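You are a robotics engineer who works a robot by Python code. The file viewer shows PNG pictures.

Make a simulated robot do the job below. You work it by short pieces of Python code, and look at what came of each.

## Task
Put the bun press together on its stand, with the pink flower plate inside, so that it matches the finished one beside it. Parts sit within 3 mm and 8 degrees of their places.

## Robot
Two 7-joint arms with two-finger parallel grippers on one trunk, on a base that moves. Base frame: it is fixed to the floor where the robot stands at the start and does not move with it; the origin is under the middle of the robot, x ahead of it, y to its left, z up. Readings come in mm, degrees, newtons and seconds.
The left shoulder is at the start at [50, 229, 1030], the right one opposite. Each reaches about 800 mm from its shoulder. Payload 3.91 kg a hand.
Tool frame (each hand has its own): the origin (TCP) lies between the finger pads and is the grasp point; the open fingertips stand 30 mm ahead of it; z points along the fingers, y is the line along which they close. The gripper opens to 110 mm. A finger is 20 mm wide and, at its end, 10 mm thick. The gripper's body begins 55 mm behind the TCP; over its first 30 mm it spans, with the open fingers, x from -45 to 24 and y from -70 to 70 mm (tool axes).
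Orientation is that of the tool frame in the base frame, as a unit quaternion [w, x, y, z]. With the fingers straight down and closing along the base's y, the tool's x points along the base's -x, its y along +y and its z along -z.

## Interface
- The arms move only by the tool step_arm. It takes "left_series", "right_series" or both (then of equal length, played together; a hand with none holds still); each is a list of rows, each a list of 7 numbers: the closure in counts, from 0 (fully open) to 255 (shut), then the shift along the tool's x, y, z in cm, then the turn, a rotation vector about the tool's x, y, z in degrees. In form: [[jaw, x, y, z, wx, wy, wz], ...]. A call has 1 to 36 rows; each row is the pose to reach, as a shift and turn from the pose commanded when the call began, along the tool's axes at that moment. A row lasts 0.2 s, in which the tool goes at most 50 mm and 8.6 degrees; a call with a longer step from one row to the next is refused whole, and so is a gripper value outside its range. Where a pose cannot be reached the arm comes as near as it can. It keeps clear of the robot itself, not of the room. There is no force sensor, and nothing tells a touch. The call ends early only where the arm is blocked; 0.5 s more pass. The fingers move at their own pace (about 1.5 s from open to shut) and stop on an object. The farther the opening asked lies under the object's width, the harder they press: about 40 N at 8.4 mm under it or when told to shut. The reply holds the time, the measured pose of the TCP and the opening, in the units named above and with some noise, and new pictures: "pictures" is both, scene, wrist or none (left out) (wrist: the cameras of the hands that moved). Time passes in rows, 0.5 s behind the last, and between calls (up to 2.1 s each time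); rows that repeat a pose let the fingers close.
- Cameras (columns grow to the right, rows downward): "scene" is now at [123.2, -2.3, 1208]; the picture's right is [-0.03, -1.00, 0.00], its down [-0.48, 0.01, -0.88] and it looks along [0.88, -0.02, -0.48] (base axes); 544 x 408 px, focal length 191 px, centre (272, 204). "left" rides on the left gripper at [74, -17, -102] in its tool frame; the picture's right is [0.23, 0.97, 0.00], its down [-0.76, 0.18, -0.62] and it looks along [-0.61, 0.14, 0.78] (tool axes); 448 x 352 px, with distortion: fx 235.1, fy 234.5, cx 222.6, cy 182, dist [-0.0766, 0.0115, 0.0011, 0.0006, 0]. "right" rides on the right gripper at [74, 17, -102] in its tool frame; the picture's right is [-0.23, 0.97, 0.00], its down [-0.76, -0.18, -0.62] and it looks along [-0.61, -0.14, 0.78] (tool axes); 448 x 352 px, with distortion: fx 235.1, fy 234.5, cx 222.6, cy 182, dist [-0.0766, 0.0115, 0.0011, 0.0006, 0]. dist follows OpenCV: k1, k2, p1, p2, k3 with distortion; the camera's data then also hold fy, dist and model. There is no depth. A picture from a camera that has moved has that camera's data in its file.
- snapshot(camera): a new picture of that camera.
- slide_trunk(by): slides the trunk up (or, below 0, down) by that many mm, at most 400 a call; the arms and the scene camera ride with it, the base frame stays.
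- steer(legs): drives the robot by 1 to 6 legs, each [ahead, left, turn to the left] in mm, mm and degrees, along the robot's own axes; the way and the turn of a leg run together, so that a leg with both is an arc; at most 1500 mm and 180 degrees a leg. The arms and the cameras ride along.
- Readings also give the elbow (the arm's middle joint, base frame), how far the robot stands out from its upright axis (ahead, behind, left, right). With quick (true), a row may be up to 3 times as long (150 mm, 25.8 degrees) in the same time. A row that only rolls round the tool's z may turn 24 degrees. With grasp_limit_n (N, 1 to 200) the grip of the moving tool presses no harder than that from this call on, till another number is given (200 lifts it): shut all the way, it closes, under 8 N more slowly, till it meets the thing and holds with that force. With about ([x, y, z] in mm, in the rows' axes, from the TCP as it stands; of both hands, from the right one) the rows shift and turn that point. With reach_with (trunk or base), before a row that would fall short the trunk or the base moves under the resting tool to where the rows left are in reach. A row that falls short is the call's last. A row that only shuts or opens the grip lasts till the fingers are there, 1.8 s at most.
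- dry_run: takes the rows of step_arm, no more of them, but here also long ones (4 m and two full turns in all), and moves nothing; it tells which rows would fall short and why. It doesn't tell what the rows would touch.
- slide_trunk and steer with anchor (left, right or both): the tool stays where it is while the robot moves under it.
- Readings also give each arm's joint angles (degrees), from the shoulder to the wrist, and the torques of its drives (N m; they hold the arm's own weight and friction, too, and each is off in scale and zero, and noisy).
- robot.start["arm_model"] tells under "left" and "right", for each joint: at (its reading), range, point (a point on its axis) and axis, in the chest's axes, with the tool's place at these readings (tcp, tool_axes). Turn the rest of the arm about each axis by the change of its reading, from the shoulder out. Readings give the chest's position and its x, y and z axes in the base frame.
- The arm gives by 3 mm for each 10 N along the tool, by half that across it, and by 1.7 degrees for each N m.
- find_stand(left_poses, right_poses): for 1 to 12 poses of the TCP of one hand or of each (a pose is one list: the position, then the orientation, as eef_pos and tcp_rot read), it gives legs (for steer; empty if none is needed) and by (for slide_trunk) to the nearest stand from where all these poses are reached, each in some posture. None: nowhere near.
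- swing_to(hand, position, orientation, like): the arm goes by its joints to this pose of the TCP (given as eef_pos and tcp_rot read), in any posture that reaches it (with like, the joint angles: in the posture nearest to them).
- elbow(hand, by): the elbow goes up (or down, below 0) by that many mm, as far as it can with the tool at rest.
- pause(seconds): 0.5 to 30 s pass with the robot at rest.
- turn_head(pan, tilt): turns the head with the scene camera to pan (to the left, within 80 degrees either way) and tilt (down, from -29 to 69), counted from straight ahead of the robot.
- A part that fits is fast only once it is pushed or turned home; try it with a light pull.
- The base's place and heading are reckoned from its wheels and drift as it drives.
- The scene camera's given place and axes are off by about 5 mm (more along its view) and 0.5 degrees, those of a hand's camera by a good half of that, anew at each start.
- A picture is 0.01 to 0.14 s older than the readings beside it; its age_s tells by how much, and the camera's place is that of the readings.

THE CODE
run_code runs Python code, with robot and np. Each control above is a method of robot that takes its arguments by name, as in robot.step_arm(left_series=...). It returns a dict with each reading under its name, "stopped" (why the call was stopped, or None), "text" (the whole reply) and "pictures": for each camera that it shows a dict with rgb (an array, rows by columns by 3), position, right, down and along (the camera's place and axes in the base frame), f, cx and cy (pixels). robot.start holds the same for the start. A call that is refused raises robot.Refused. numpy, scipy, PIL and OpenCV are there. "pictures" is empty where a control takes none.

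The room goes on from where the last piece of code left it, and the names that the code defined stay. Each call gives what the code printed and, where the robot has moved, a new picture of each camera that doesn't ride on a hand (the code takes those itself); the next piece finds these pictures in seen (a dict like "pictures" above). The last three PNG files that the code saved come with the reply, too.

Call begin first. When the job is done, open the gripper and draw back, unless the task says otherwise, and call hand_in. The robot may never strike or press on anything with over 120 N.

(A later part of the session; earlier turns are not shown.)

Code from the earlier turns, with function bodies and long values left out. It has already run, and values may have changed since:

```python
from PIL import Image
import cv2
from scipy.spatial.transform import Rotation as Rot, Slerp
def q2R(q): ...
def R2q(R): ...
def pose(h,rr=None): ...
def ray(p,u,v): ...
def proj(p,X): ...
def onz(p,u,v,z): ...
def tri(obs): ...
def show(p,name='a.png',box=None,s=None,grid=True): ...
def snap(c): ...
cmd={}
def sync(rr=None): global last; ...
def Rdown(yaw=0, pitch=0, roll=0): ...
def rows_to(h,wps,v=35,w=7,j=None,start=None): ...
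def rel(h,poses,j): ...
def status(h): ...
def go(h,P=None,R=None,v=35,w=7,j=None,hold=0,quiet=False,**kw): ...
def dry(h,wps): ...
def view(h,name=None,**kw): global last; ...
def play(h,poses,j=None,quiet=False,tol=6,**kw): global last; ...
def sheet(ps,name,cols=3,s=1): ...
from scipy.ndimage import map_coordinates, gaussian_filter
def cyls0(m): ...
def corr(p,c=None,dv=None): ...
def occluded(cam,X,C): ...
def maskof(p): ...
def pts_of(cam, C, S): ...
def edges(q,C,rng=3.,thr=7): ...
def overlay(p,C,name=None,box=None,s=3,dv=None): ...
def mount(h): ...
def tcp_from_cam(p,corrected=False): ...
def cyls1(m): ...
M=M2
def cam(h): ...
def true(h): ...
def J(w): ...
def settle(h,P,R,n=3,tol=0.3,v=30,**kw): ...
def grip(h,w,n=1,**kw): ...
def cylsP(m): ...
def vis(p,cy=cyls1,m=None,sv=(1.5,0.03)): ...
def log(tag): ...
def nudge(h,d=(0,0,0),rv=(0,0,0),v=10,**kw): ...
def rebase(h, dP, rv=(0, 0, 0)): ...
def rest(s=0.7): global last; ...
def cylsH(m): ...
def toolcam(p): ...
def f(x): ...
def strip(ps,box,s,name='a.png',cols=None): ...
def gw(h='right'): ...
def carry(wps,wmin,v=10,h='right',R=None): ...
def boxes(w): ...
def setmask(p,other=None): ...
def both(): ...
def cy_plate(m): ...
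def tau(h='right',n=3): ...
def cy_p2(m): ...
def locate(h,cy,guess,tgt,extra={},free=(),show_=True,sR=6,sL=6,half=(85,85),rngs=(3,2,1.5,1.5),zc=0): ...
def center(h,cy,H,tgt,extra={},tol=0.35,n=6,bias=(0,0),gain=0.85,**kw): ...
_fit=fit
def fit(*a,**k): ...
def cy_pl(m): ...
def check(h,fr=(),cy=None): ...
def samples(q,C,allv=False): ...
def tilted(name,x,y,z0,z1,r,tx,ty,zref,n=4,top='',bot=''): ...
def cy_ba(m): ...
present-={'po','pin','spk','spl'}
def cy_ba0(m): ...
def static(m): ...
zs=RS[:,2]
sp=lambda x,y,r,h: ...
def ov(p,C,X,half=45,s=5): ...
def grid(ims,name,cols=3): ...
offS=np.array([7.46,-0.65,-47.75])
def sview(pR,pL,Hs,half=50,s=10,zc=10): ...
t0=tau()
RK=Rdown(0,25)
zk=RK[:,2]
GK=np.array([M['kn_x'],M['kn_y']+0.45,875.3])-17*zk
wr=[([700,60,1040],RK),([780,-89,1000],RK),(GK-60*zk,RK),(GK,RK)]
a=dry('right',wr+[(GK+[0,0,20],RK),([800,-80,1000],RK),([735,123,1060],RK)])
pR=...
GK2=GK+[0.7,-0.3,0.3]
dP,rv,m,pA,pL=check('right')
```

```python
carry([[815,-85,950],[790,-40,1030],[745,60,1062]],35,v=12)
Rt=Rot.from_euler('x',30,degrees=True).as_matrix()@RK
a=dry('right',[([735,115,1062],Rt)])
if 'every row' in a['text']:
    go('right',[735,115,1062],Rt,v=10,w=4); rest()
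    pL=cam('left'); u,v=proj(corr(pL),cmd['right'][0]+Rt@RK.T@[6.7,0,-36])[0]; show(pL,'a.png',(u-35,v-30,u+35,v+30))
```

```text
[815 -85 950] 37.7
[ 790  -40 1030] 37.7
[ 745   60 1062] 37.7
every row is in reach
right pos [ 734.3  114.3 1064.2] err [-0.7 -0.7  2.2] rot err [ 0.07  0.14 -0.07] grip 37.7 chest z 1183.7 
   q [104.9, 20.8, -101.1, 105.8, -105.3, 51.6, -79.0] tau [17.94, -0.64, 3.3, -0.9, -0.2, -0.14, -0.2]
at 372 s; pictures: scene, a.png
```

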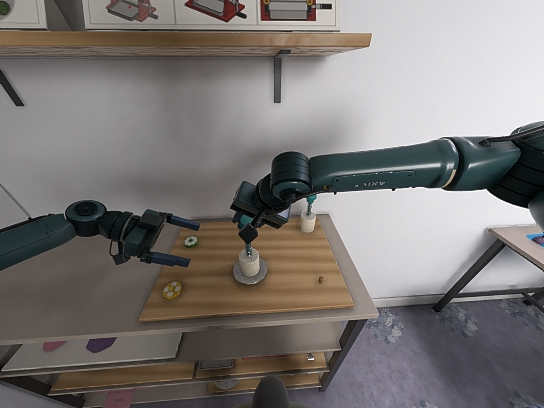

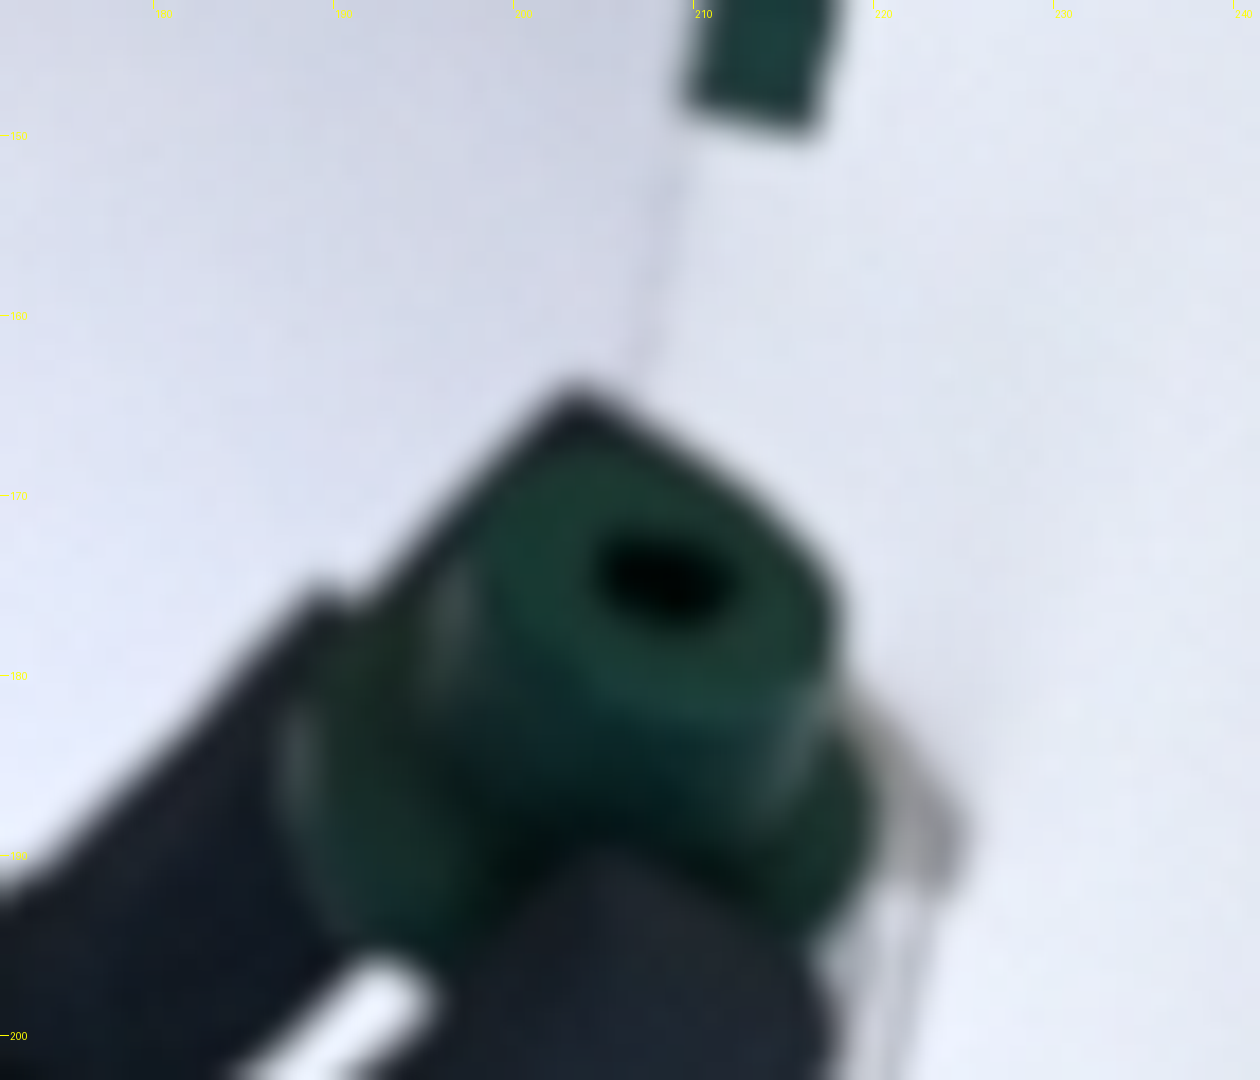

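```python
go('right',[736.6,123.3,1062],RK,v=10,w=4,quiet=True)
go('right',[736.6,123.3,1046],RK,v=6,quiet=True)
wl=[([733,228,1012],Rdown(-86,57))]
a=dry('left',wl)
if 'every row' in a['text']: go('left',*wl[0],v=12,w=3)
rest()
present-={'nk','kn','srod'}
_static2=static
def static(m):
    return _static2(m)+[('spring',m['sp_x'],m['sp_y'],929.2,988,8.5,'x'),('tip',m['tip_x'],m['tip_y'],989.5,m['rod_top'],4.6,'NB')]
M.update(tip_x=743.35,tip_y=123.25)
def cy_kn(m):
    z=m['hz']; k=lambda dz:(m['hx']+dz*np.radians(m['tx']),m['hy']+dz*np.radians(m['ty']))
    return static(m)+[('hnk',*k(3),z,z+6,m['r1'],'nt'),('hnk2',*k(11),z+6,z+15.6,m['r1'],'NB nt'),('hkn',*k(19.5),z+15.6,z+23.2,m['r2'],'nf')]
VERB=True
H,m,pR,pL=locate('right',cy_kn,[743.3,123.3,1010],'tip',dict(tx=0,ty=0,r1=12.3,r2=19.6),['tx','ty','r1','r2','tip_x','tip_y'],zc=0,half=(50,50),sR=10,sL=10)
```

```text
every row is in reach
left pos [ 732.9  227.7 1012. ] err [-0.1 -0.3  0. ] rot err [-0.04 -0.24 -0.18] grip 110.1 chest z 1182.9 
   q [69.8, 61.3, -75.7, 98.9, 130.5, -55.5, -67.0] tau [7.94, 2.67, 5.32, 0.78, 0.47, 0.44, 0.04]
n 502 med res 0.24 hx=743.27(0.50) hy=123.19(0.34) hz=1010.80(0.31) tx=2.15(1.46) ty=-0.70(1.26) r1=12.93(0.24) r2=20.16(0.29) tip_x=742.97(0.39) tip_y=123.49(0.36)
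dv rms [0.45 0.1  0.42 0.01 0.05 0.01]
held-target [   0.3   -0.3 1010.8] held-tcp [  6.75  -0.35 -35.87] tcp-cmd [-0.08  0.24  0.67] rot [ 0.15  0.04 -0.06] tau [17.99, 0.87, 3.05, -1.51] grip 37.7
at 377 s; pictures: scene, a.png, b.png
```

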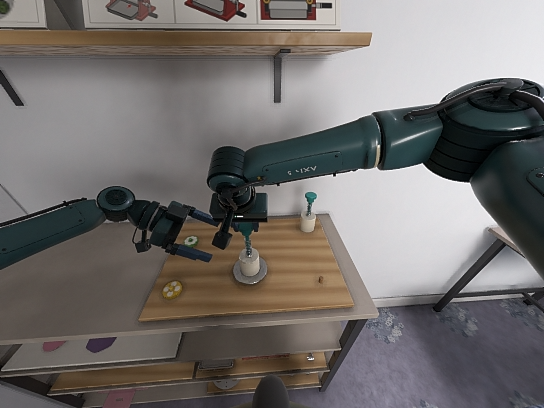

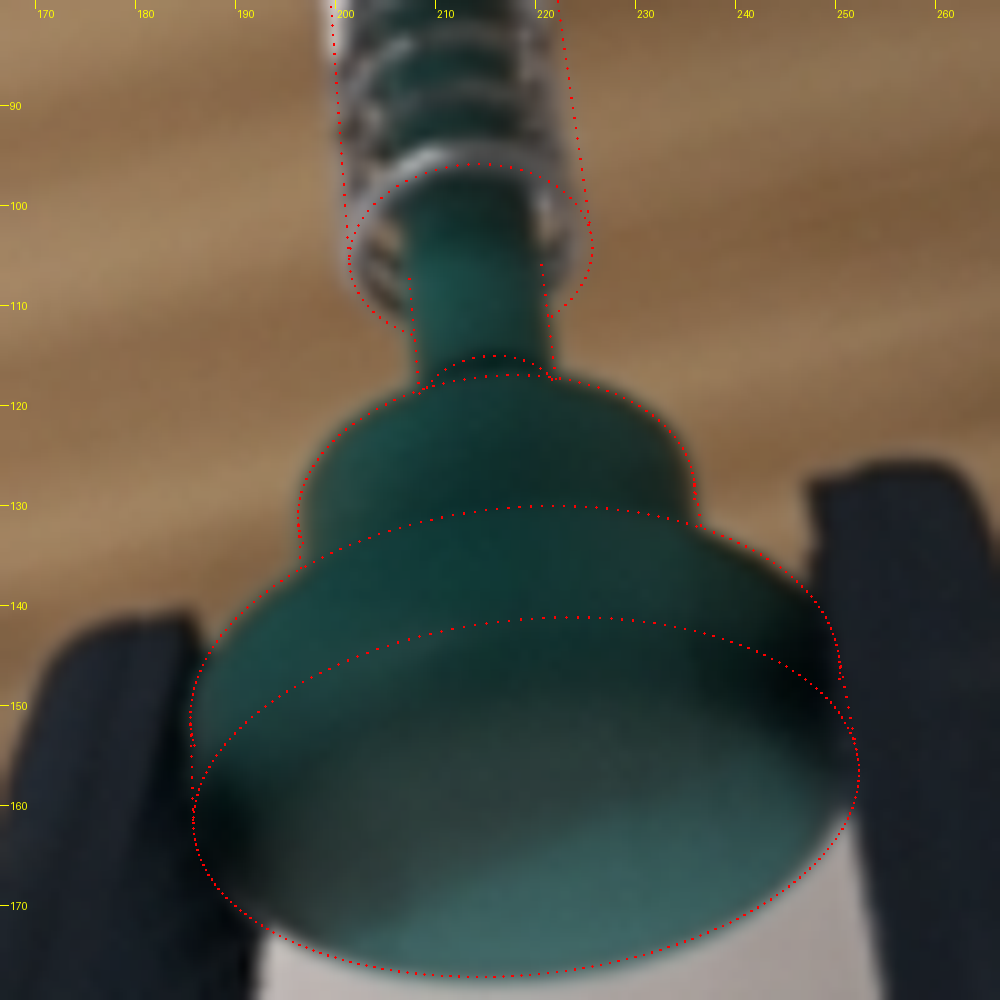

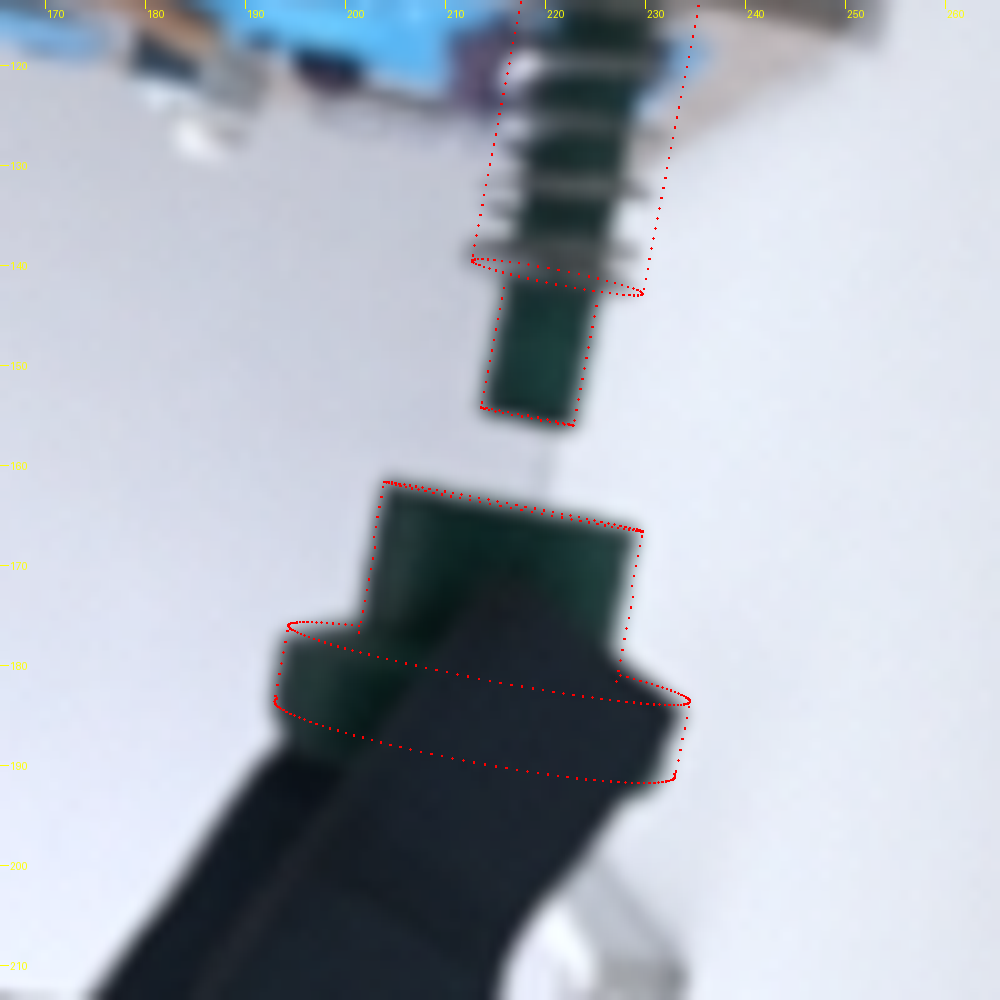

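```python
def lateral(p,zs,r,A=(743.2,123.3),win=3.):
    q=corr(p,dv=p.get('dv')); d=np.array(A)-q['position'][:2]; d/=np.linalg.norm(d); u=np.array([-d[1],d[0],0.])
    img=gaussian_filter(p['rgb'].astype(float),(0.5,0.5,0)); out=[]
    for z in zs:
        e=[]
        for sg in(-1,1):
            s=sg*r+np.arange(-win,win,0.05); uv=proj(q,np.array([A[0],A[1],z])+s[:,None]*u)
            I=np.stack([map_coordinates(img[...,c],[uv[:,1],uv[:,0]],order=3) for c in range(3)],-1)
            G=np.linalg.norm(np.gradient(I,axis=0),axis=1); w=np.maximum(G-0.6*G.max(),0); e.append((w*s).sum()/w.sum())
        out.append(((e[0]+e[1])/2,(e[1]-e[0])/2))
    return np.array(out),u[:2]
def offs(zk0,verbose=True):
    pR,pL=both()
    _,_,dv=fit([pR,pL],M,static,[],rngs=(2,1.5),sv=(0.7,0.08),verbose=False); pR['dv'],pL['dv']=dv
    U=[];b=[]
    for p,zr,zn in((pL,[993,995,997,999],zk0+np.array([2,3.5,5,6.5,8])),(pR,[991,992.5,994,995.5],zk0+np.array([1.5,2.5,3.5]))):
        a,u=lateral(p,zr,4.6,win=2.2); k,_=lateral(p,zn,12.6,win=2.5)
        if verbose: print(p['h'],'rod',a[:,0],a[:,1].mean().round(2),'neck',k[:,0],k[:,1].mean().round(2))
        U.append(u); b.append(np.median(k[:,0])-np.median(a[:,0]))
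    e=np.linalg.solve(np.array(U),np.array(b)); print('knob-rod',e)
    return e,pR,pL
VERB=False
e,pR,pL=offs(1010.8)
nudge('right',[-e[0],-e[1],-6.3],v=3); rest(); kz=1004.5
e,pR,pL=offs(kz)
show(pR,'a.png',(170,85,270,185),10); show(pL,'b.png',(175,115,265,205),10)
```

```text
left rod [-0.08 -0.11 -0.06 -0.12] 4.63 neck [-0.06 -0.16 -0.11 -0.06 -0.19] 12.6
right rod [-0.24 -0.69  0.03  0.07] 5.29 neck [-0.07 -0.07 -0.14] 12.98
knob-rod [-0.03  0.04]
left rod [-0.1  -0.11 -0.1  -0.15] 4.62 neck [-0.02  0.01 -0.12 -0.09 -0.03] 12.58
right rod [ 0.61 -0.5  -0.36  0.07] 5.87 neck [-0.46 -0.44 -0.46] 12.97
knob-rod [ 0.13 -0.34]
at 379 s; pictures: scene, a.png, b.png
```

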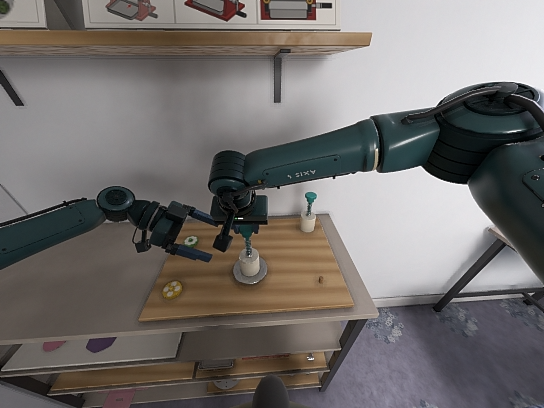

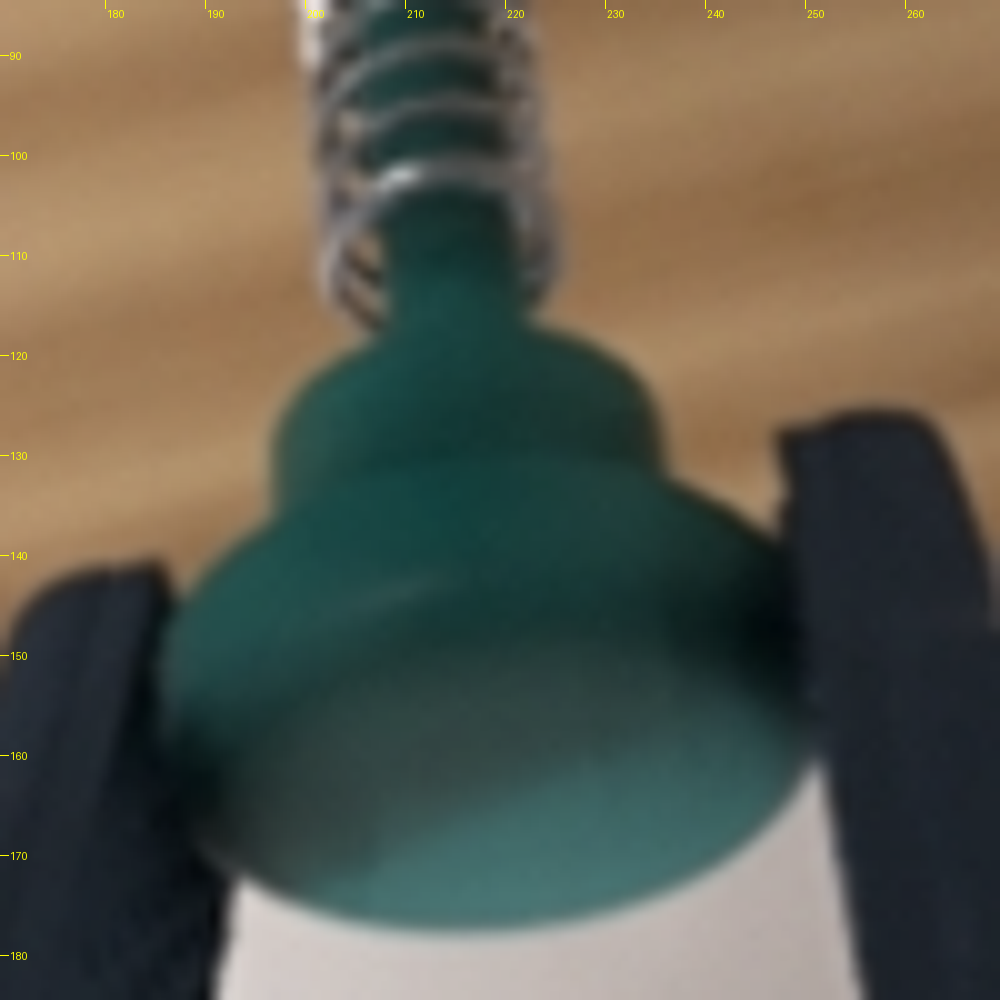

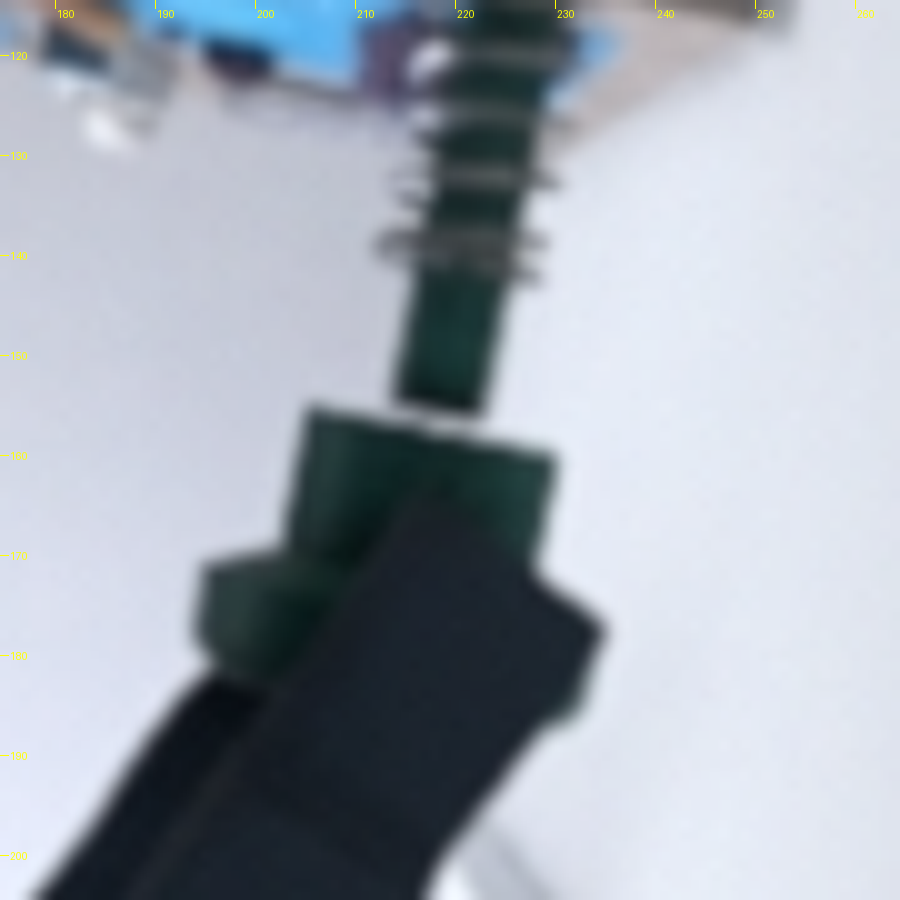

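```python
def knob_z(pL):
    # height of the neck's lower face, from the left picture, beside the rod
    q=corr(pL,dv=pL.get('dv')); A=np.array([743.2,123.3]); d=A-q['position'][:2]; d/=np.linalg.norm(d); u=np.array([-d[1],d[0],0.]); out=[]
    img=gaussian_filter(pL['rgb'].astype(float).mean(2),0.5)
    for s in(-10.6,10.6):
        z=np.arange(982,1012,0.05); X=np.c_[np.tile(A,(len(z),1)),z]+s*u; uv=proj(q,X)
        I=map_coordinates(img,[uv[:,1],uv[:,0]],order=3); G=-np.gradient(I); w=np.maximum(G-0.7*G.max(),0); out.append((w*z).sum()/w.sum())
    return np.array(out)
print(knob_z(pL)); t0=tau(); Ls=[]
for i in range(8):
    nudge('right',[-0.05,0.4,-1.6] if i==0 else [0,0,-2],v=2); t=tau(); p=cam('left'); p['dv']=pL['dv']; Ls.append(p)
    print(i,cmd['right'][0][2],knob_z(p),t-t0,gw())
    if t[0]-t0[0]<-1.8: break
strip(Ls,(185,120,255,195),5,'a.png',cols=4)
```

```text
[1004.18 1004.25]
0 1038.1000000000001 [1001.75 1002.07] [-0.49 -0.14  0.03 -0.01 -0.03 -0.09  0.05] 37.7
1 1036.1000000000001 [1000.69 1000.75] [-0.41 -0.28 -0.09 -0.28 -0.   -0.08  0.04] 37.7
2 1034.1000000000001 [998.61 998.59] [-0.05 -0.23  0.24 -0.18 -0.02 -0.03  0.04] 37.7
3 1032.1000000000001 [996.52 996.54] [-0.38 -0.17  0.15 -0.32 -0.04 -0.06  0.05] 37.7
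4 1030.1000000000001 [994.4  994.37] [-0.18 -0.24  0.1  -0.01 -0.03 -0.07 -0.01] 37.7
5 1028.1000000000001 [992.12 992.23] [-0.07 -0.28  0.2  -0.03 -0.01 -0.06  0.03] 37.7
6 1026.1000000000001 [989.88 990.14] [-0.09 -0.58  0.08 -0.06 -0.04 -0.02  0.02] 37.7
7 1024.1000000000001 [989.58 989.66] [-1.59 -0.71 -0.44 -0.1   0.14 -0.21  0.05] 37.7
at 392 s; pictures: scene, a.png
```

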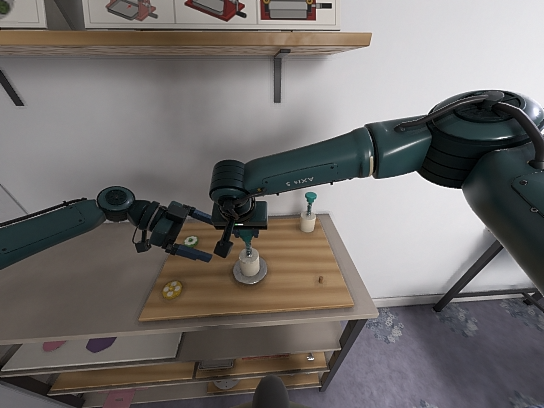

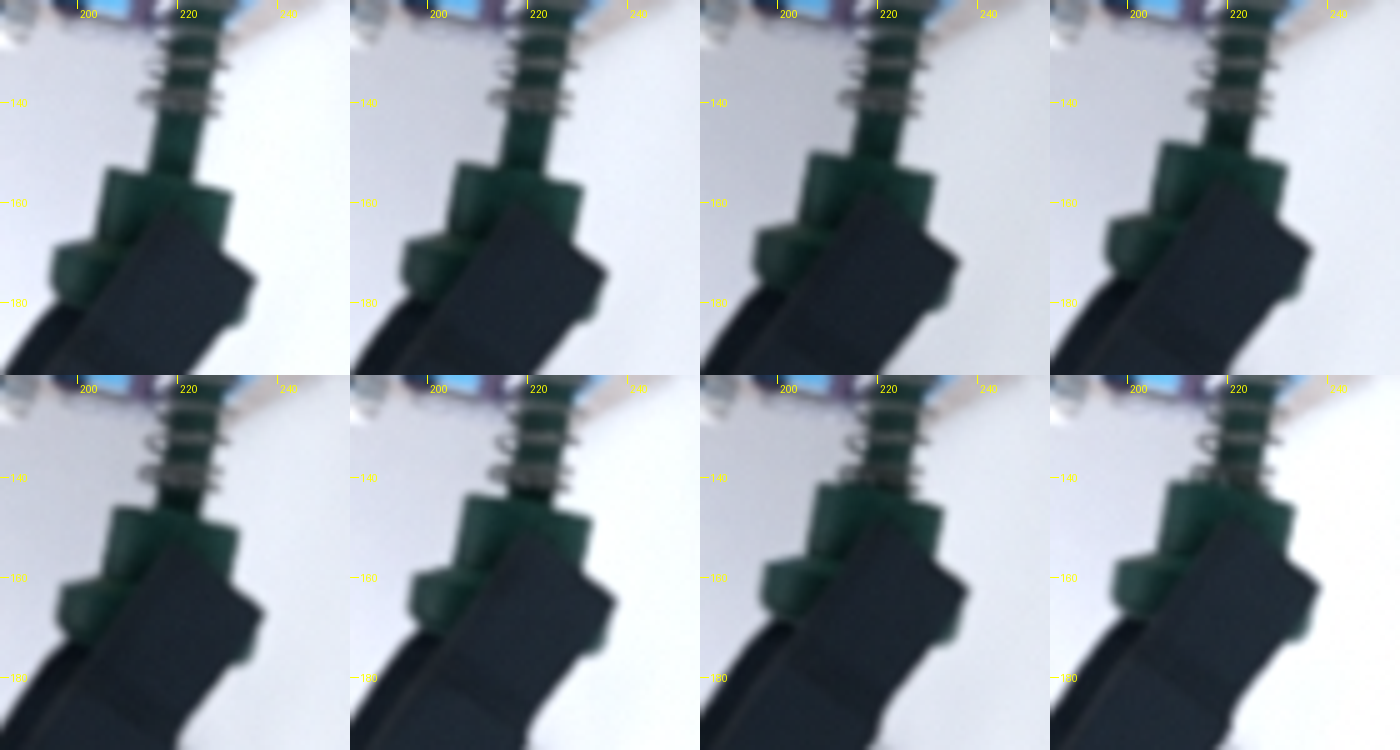

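```python
Ls=[]
for i in range(3):
    nudge('right',[0,0,-1.5],v=1.5); t=tau(); p=cam('left'); p['dv']=pL['dv']; Ls.append(p)
    print(i,cmd['right'][0][2],knob_z(p),t-t0,gw())
zc=1025.7; P=cmd['right'][0].copy()
go('right',[P[0],P[1],zc-0.3],v=2,quiet=True); t=tau(); p=cam('left'); p['dv']=pL['dv']; Ls.append(p); print(knob_z(p),t-t0)
strip(Ls,(185,120,255,195),5,'a.png',cols=4)
pL0=p; pR0=cam('right')
show(p,'b.png',(130,0,330,210),5)
```

```text
0 1022.6000000000001 [989.52 989.67] [-3.67 -0.59 -0.76  0.31  0.26 -0.22  0.08] 37.7
1 1021.1000000000001 [989.46 989.65] [-4.36 -0.82 -1.38  0.71  0.35 -0.23  0.09] 37.7
2 1019.6000000000001 [989.64 989.64] [-6.34 -1.37 -1.81  0.88  0.55 -0.31  0.09] 37.7
[989.19 989.1 ] [-0.23  0.08  0.13 -0.09  0.03 -0.02 -0.01]
at 398 s; pictures: scene, a.png, b.png
```

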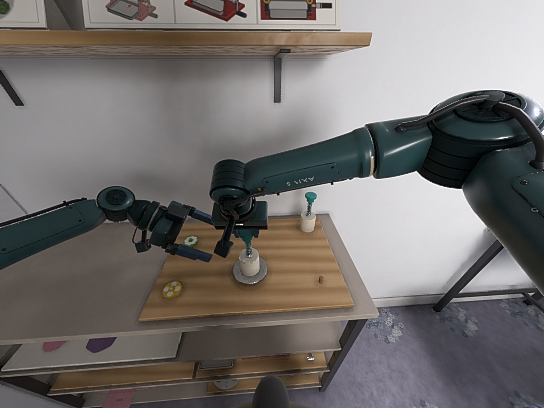

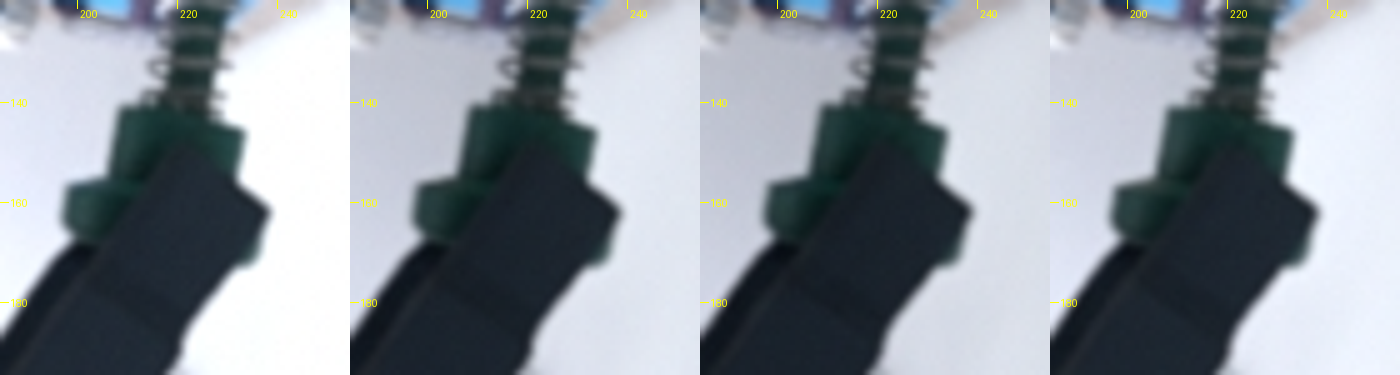

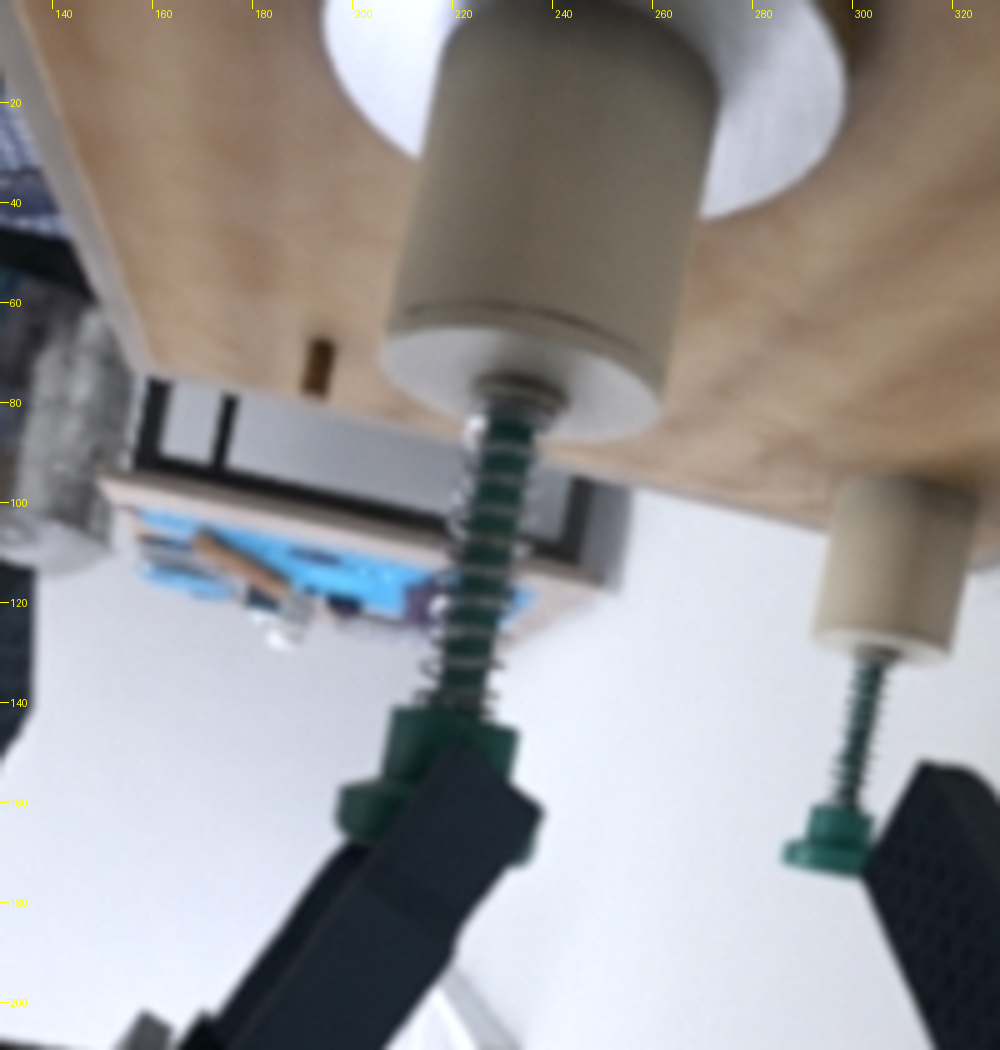

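```python
def shift(a,b,box):
    A=cv2.cvtColor(a['rgb'],cv2.COLOR_RGB2GRAY).astype(np.float32); B=cv2.cvtColor(b['rgb'],cv2.COLOR_RGB2GRAY).astype(np.float32)
    T=A[box[1]:box[3],box[0]:box[2]]; W=np.array([[1,0,box[0]],[0,1,box[1]]],np.float32)
    _,W=cv2.findTransformECC(T,B,W,cv2.MOTION_TRANSLATION,(3,100,1e-5),None,1)
    return (W[:,2]-box[:2]).round(2)
Ls=[pL0]
for dz in (1.5,2.5,3.6):
    go('right',[P[0],P[1],zc+dz],v=1.5,quiet=True); t=tau(); p=cam('left'); p['dv']=pL['dv']; Ls.append(p)
    print(dz,knob_z(p),t-t0,'barrel',shift(pL0,p,(215,55,255,86)),'spring',shift(pL0,p,(212,90,236,132)),'ref',shift(pL0,p,(288,92,326,135)))
strip(Ls,(195,40,275,190),4,'a.png',cols=4)
```

```text
1.5 [990.49 990.59] [ 0.01 -0.1   0.36 -0.21 -0.07 -0.02  0.01] barrel [0.22 0.39] spring [0.12 0.23] ref [0.02 0.05]
2.5 [991.92 991.82] [ 0.47  0.16  0.39 -0.41 -0.04  0.02 -0.02] barrel [-0.26  1.62] spring [0.09 0.68] ref [0.02 0.1 ]
3.6 [992.63 992.48] [ 0.62 -0.24  0.2  -0.62 -0.01 -0.02  0.06] barrel [-0.42  2.38] spring [0.11 0.76] ref [0.03 0.11]
at 403 s; pictures: scene, a.png
```

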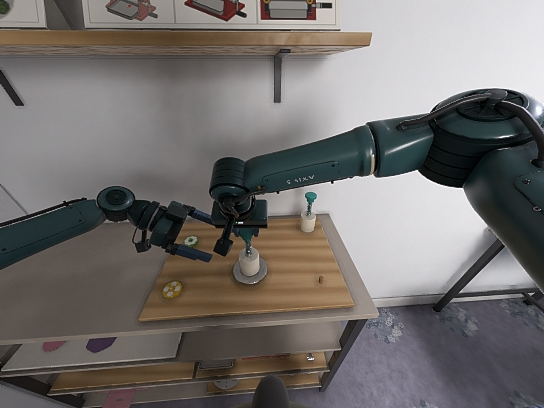

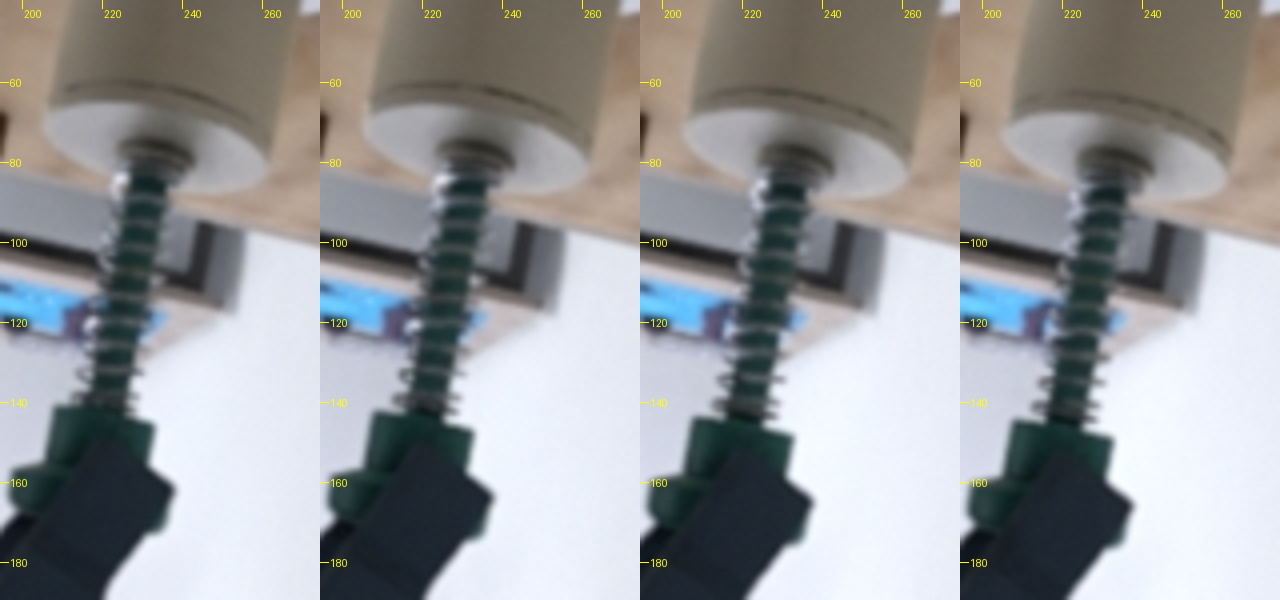

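```python
go('right',[P[0],P[1],zc+1.5],v=1.5,quiet=True)
go('right',[P[0],P[1],zc-1.5],v=1.5,quiet=True); t=tau(); p=cam('left'); p['dv']=pL['dv']
print(knob_z(p),t-t0,'barrel',shift(pL0,p,(215,55,255,86)))
go('right',[P[0],P[1],zc-0.1],v=1.5,quiet=True); t=tau(); p=cam('left'); p['dv']=pL['dv']
print(knob_z(p),t-t0,'barrel',shift(pL0,p,(215,55,255,86)))
if knob_z(p).mean()<990.2:
    grip('right',66); rest()
    nudge('right',-55*zk,v=10); grip('right',110); rest(2)
    p=cam('left'); p['dv']=pL['dv']; print(knob_z(p),'barrel',shift(pL0,p,(215,55,255,86)))
    show(p,'a.png',(130,0,340,210),5); show(cam('right'),'b.png',(100,0,340,200),5)
```

```text
[989.03 988.96] [-1.42 -0.3  -0.29 -0.01  0.09 -0.03  0.05] barrel [0.65 0.13]
[989.1  988.98] [-0.62 -0.2   0.19 -0.11  0.11  0.06  0.01] barrel [0.38 0.09]
grip right 65.3
grip right 109.8
[989.03 988.95] barrel [0.47 0.11]
at 412 s; pictures: scene, a.png, b.png
```

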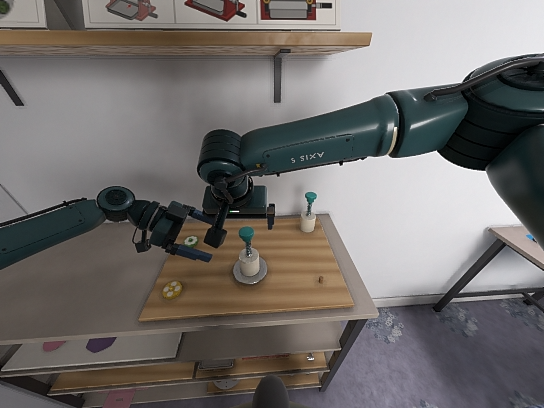

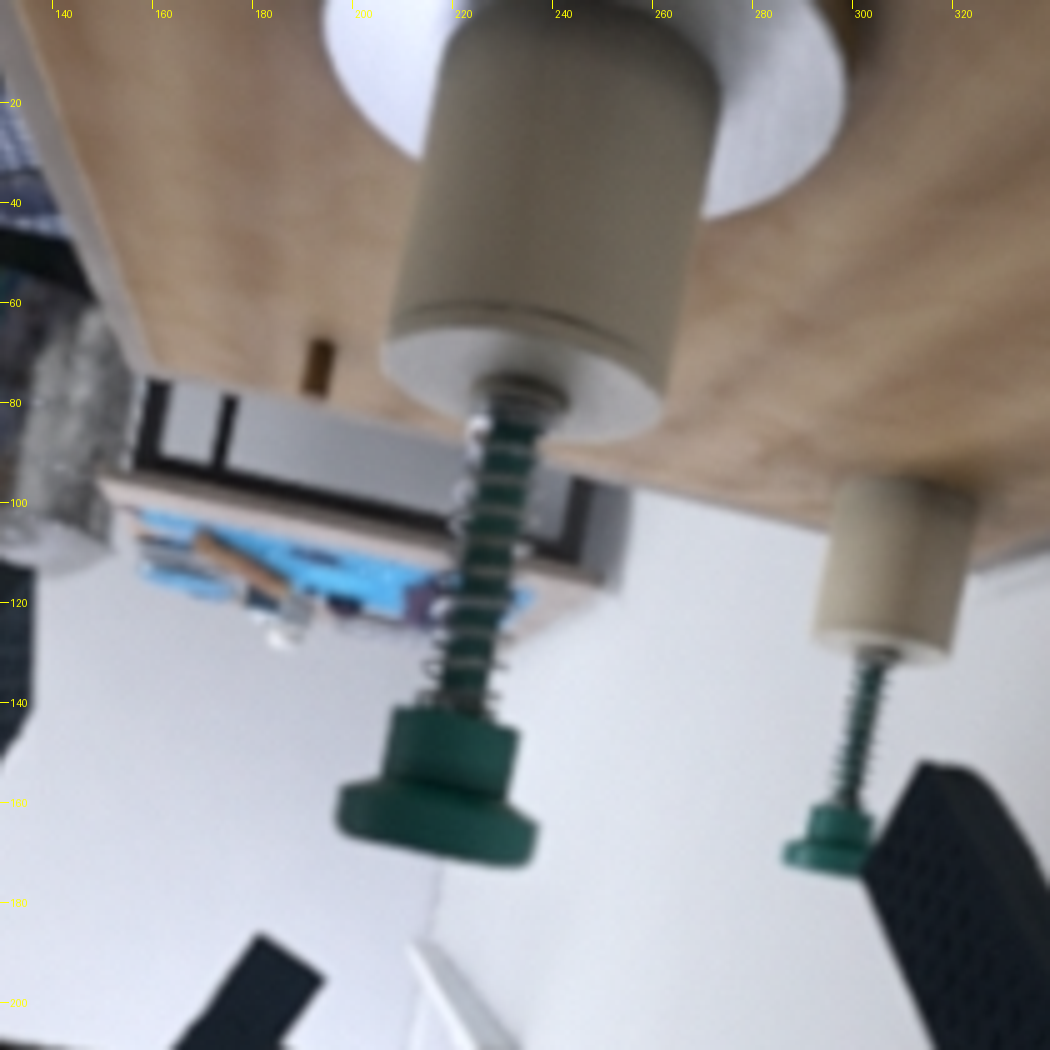

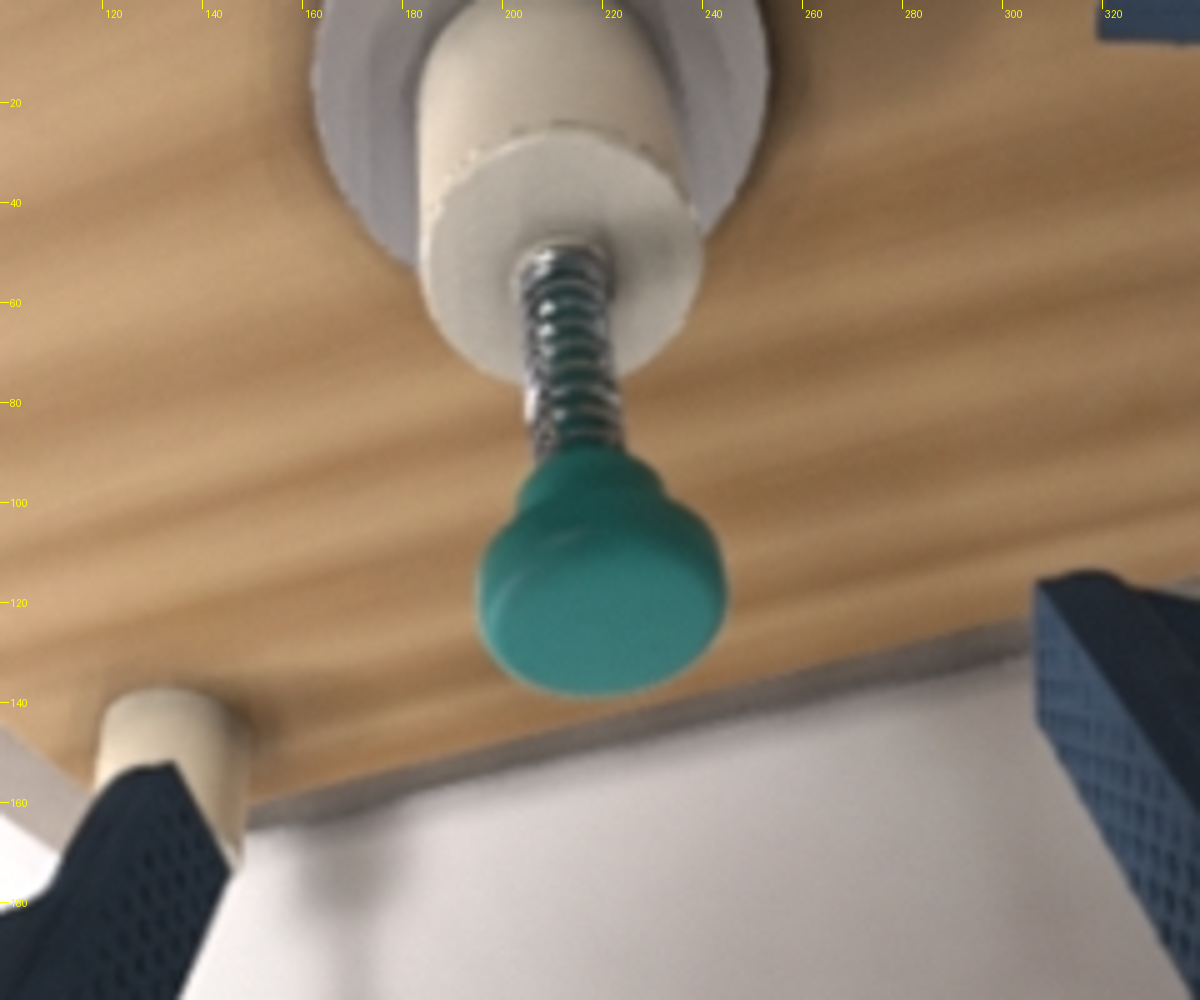

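```python
go('left',[722,290,1005],Rdown(-78,58),v=15,quiet=True)
go('right',[660,70,1070],Rdown(0,30),v=20,quiet=True)
go('right',[655,20,1000],Rdown(0,45),v=20,quiet=True); rest()
def press(m,o):
    x,y,z=m[o+'_bx'],m[o+'_by'],m[o+'_bz']; kx,ky,kz=m[o+'_kx'],m[o+'_ky'],m[o+'_kz']
    return [('b',x,y,z-.2,z+58.2,27.4,'nf'),('c',x,y,z+58.2,z+62,9.7,'x'),('s',x,y,z+62,kz,8.5,'x'),('n',kx,ky,kz,kz+15.6,12.6,'nt'),('k',kx,ky,kz+15.6,kz+m['kh'],19.7,'nf')]
def cy_fin(m): return [c for c in cyls1(m) if c[0]=='st']+press(m,'A')+press(m,'B')
mm=dict(M,A_bx=743.6,A_by=123.3,A_bz=867.1,A_kx=743.6,A_ky=123.3,A_kz=989.3,B_bx=937.1,B_by=-75,B_bz=855.3,B_kx=937.1,B_ky=-75,B_kz=978,kh=24.5)
pR,pL=both()
fr=[k for k in mm if k[:2] in('A_','B_')]+['kh','st_x','st_y']
mm,_,dv=_fit([pR,pL],mm,cy_fin,fr,rngs=(3,2,1.5,1.5),sv=(0.7,0.08),prior=2); pR['dv'],pL['dv']=dv
print('knob over barrel foot: mine',mm['A_kz']-mm['A_bz'],'finished',mm['B_kz']-mm['B_bz'])
for p,n in((pR,'a.png'),(pL,'b.png')):
    overlay(p,cy_fin(mm),None).rotate(180).save(n)
Image.fromarray(pR['rgb'][:240]).rotate(180).resize((1344,720),Image.BICUBIC).save('c.png')
```

```text
n 492 med res 0.183 A_bx=743.62(0.53) A_by=122.99(0.57) A_bz=867.18(0.33) A_kx=743.40(0.74) A_ky=123.14(1.85) A_kz=990.59(0.45) B_bx=938.08(1.09) B_by=-76.48(0.91) B_bz=855.02(0.70) B_kx=937.49(1.26) B_ky=-75.79(0.95) B_kz=978.27(0.55) kh=25.14(0.45) st_x=743.41(0.56) st_y=123.08(0.58)
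dv rms [0.17 0.45 0.12 0.03 0.03 0.01]
knob over barrel foot: mine 123.40360077068124 finished 123.25333422575852
at 417 s; pictures: scene, a.png, b.png, c.png
```

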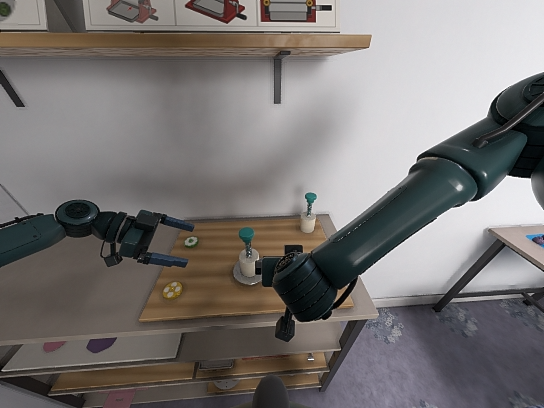

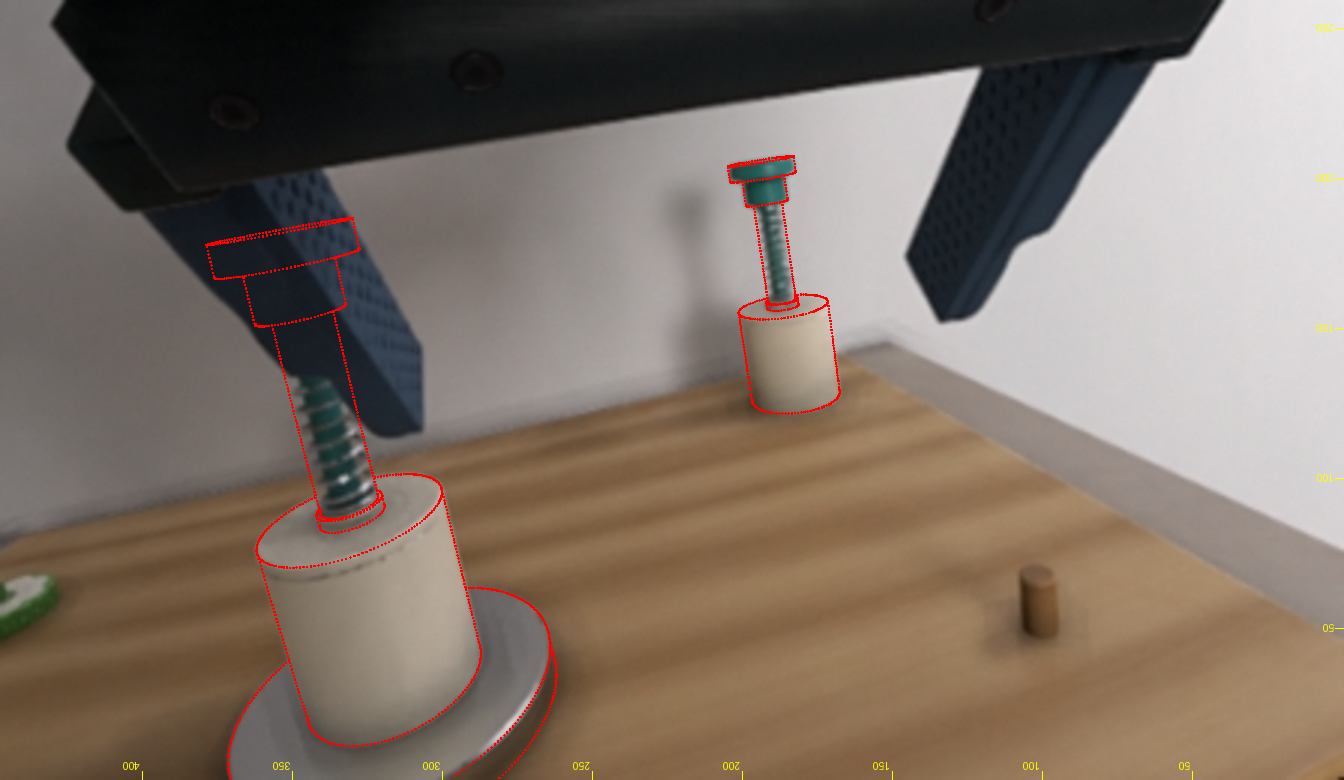

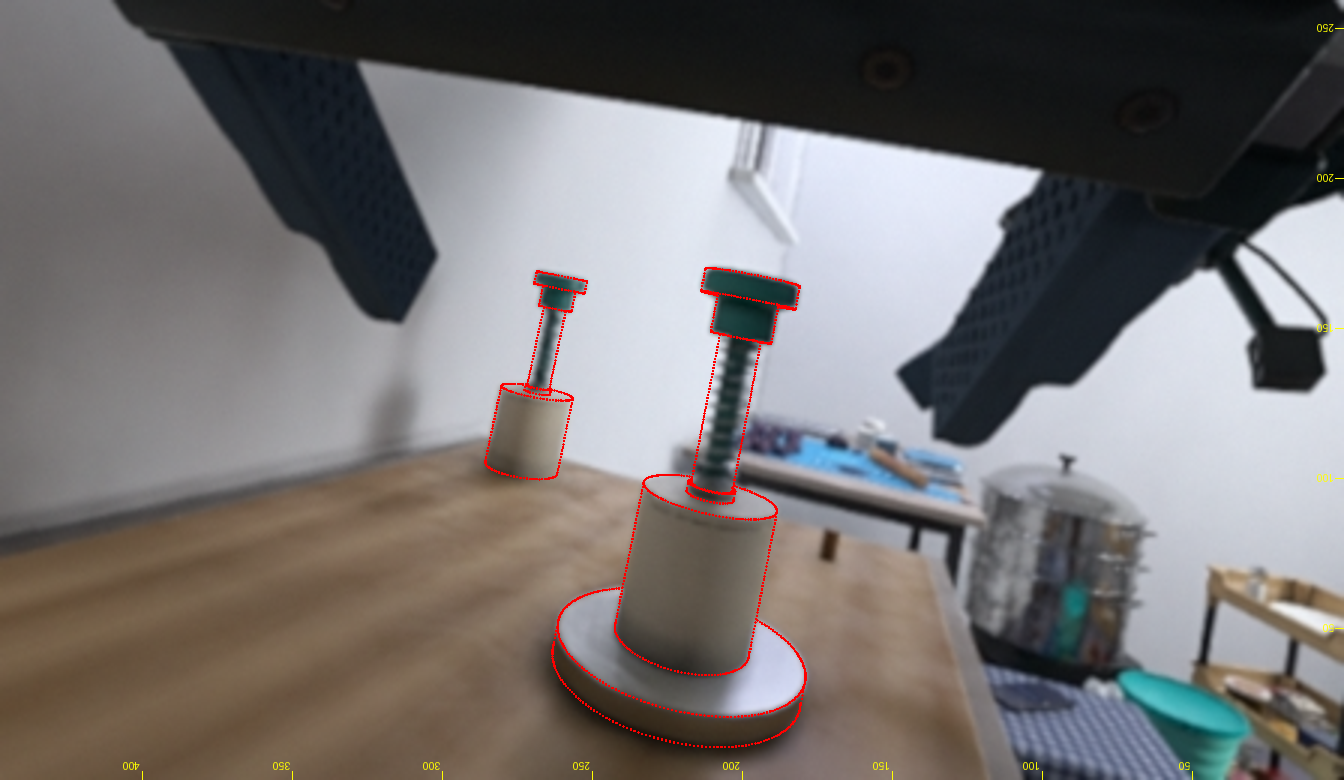

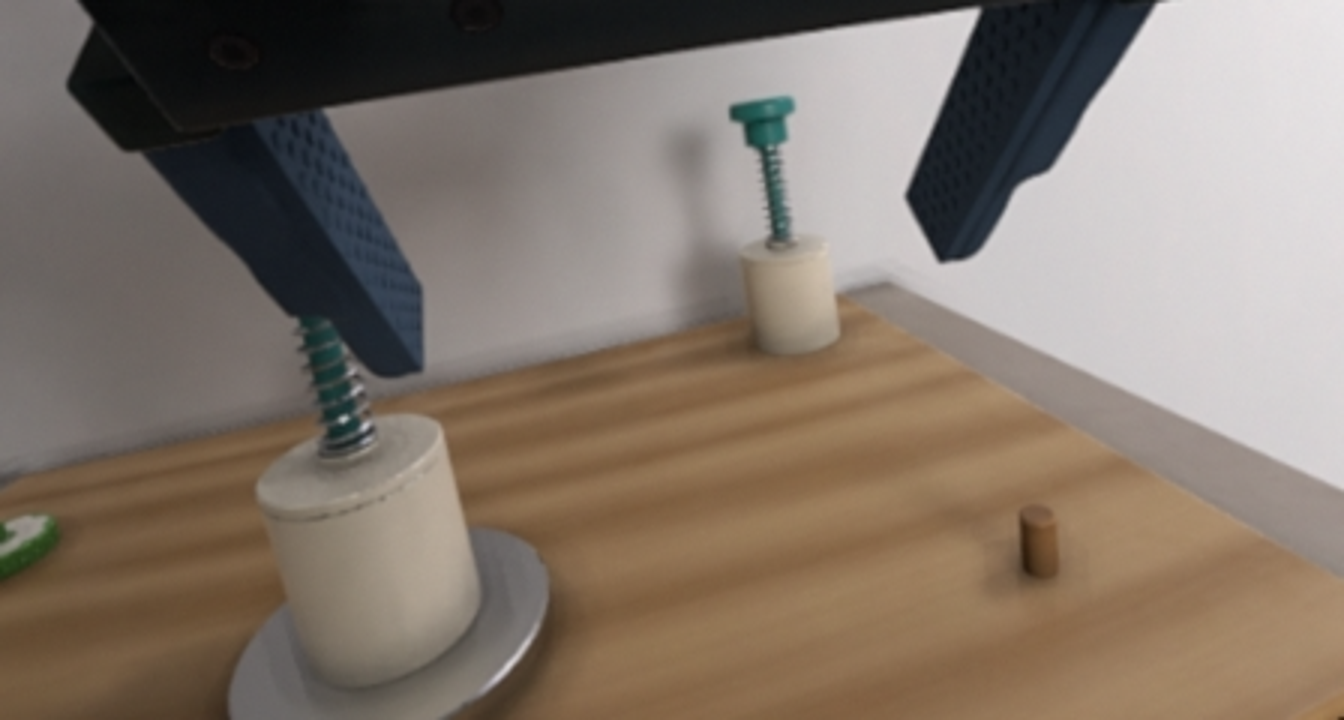

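```python
wr=[([640,-20,1060],Rdown(0,25)),([600,-220,1090],Rdown(0,5))]; wl=[([700,340,1070],Rdown(-60,35)),([610,400,1090],Rdown(-20,5))]
a=dry('right',wr); b=dry('left',wl)
if 'every row' in a['text']:
    for P_,R_ in wr: go('right',P_,R_,v=25,quiet=True)
if 'every row' in b['text']:
    for P_,R_ in wl: go('left',P_,R_,v=25,quiet=True)
rest(2); print(gw('left'),gw('right'))
show(snap('scene'),'a.png',(130,180,380,330),5,grid=False)
```

```text
every row is in reach
every row is in reach
110.1 109.8
at 426 s; pictures: scene, a.png
```

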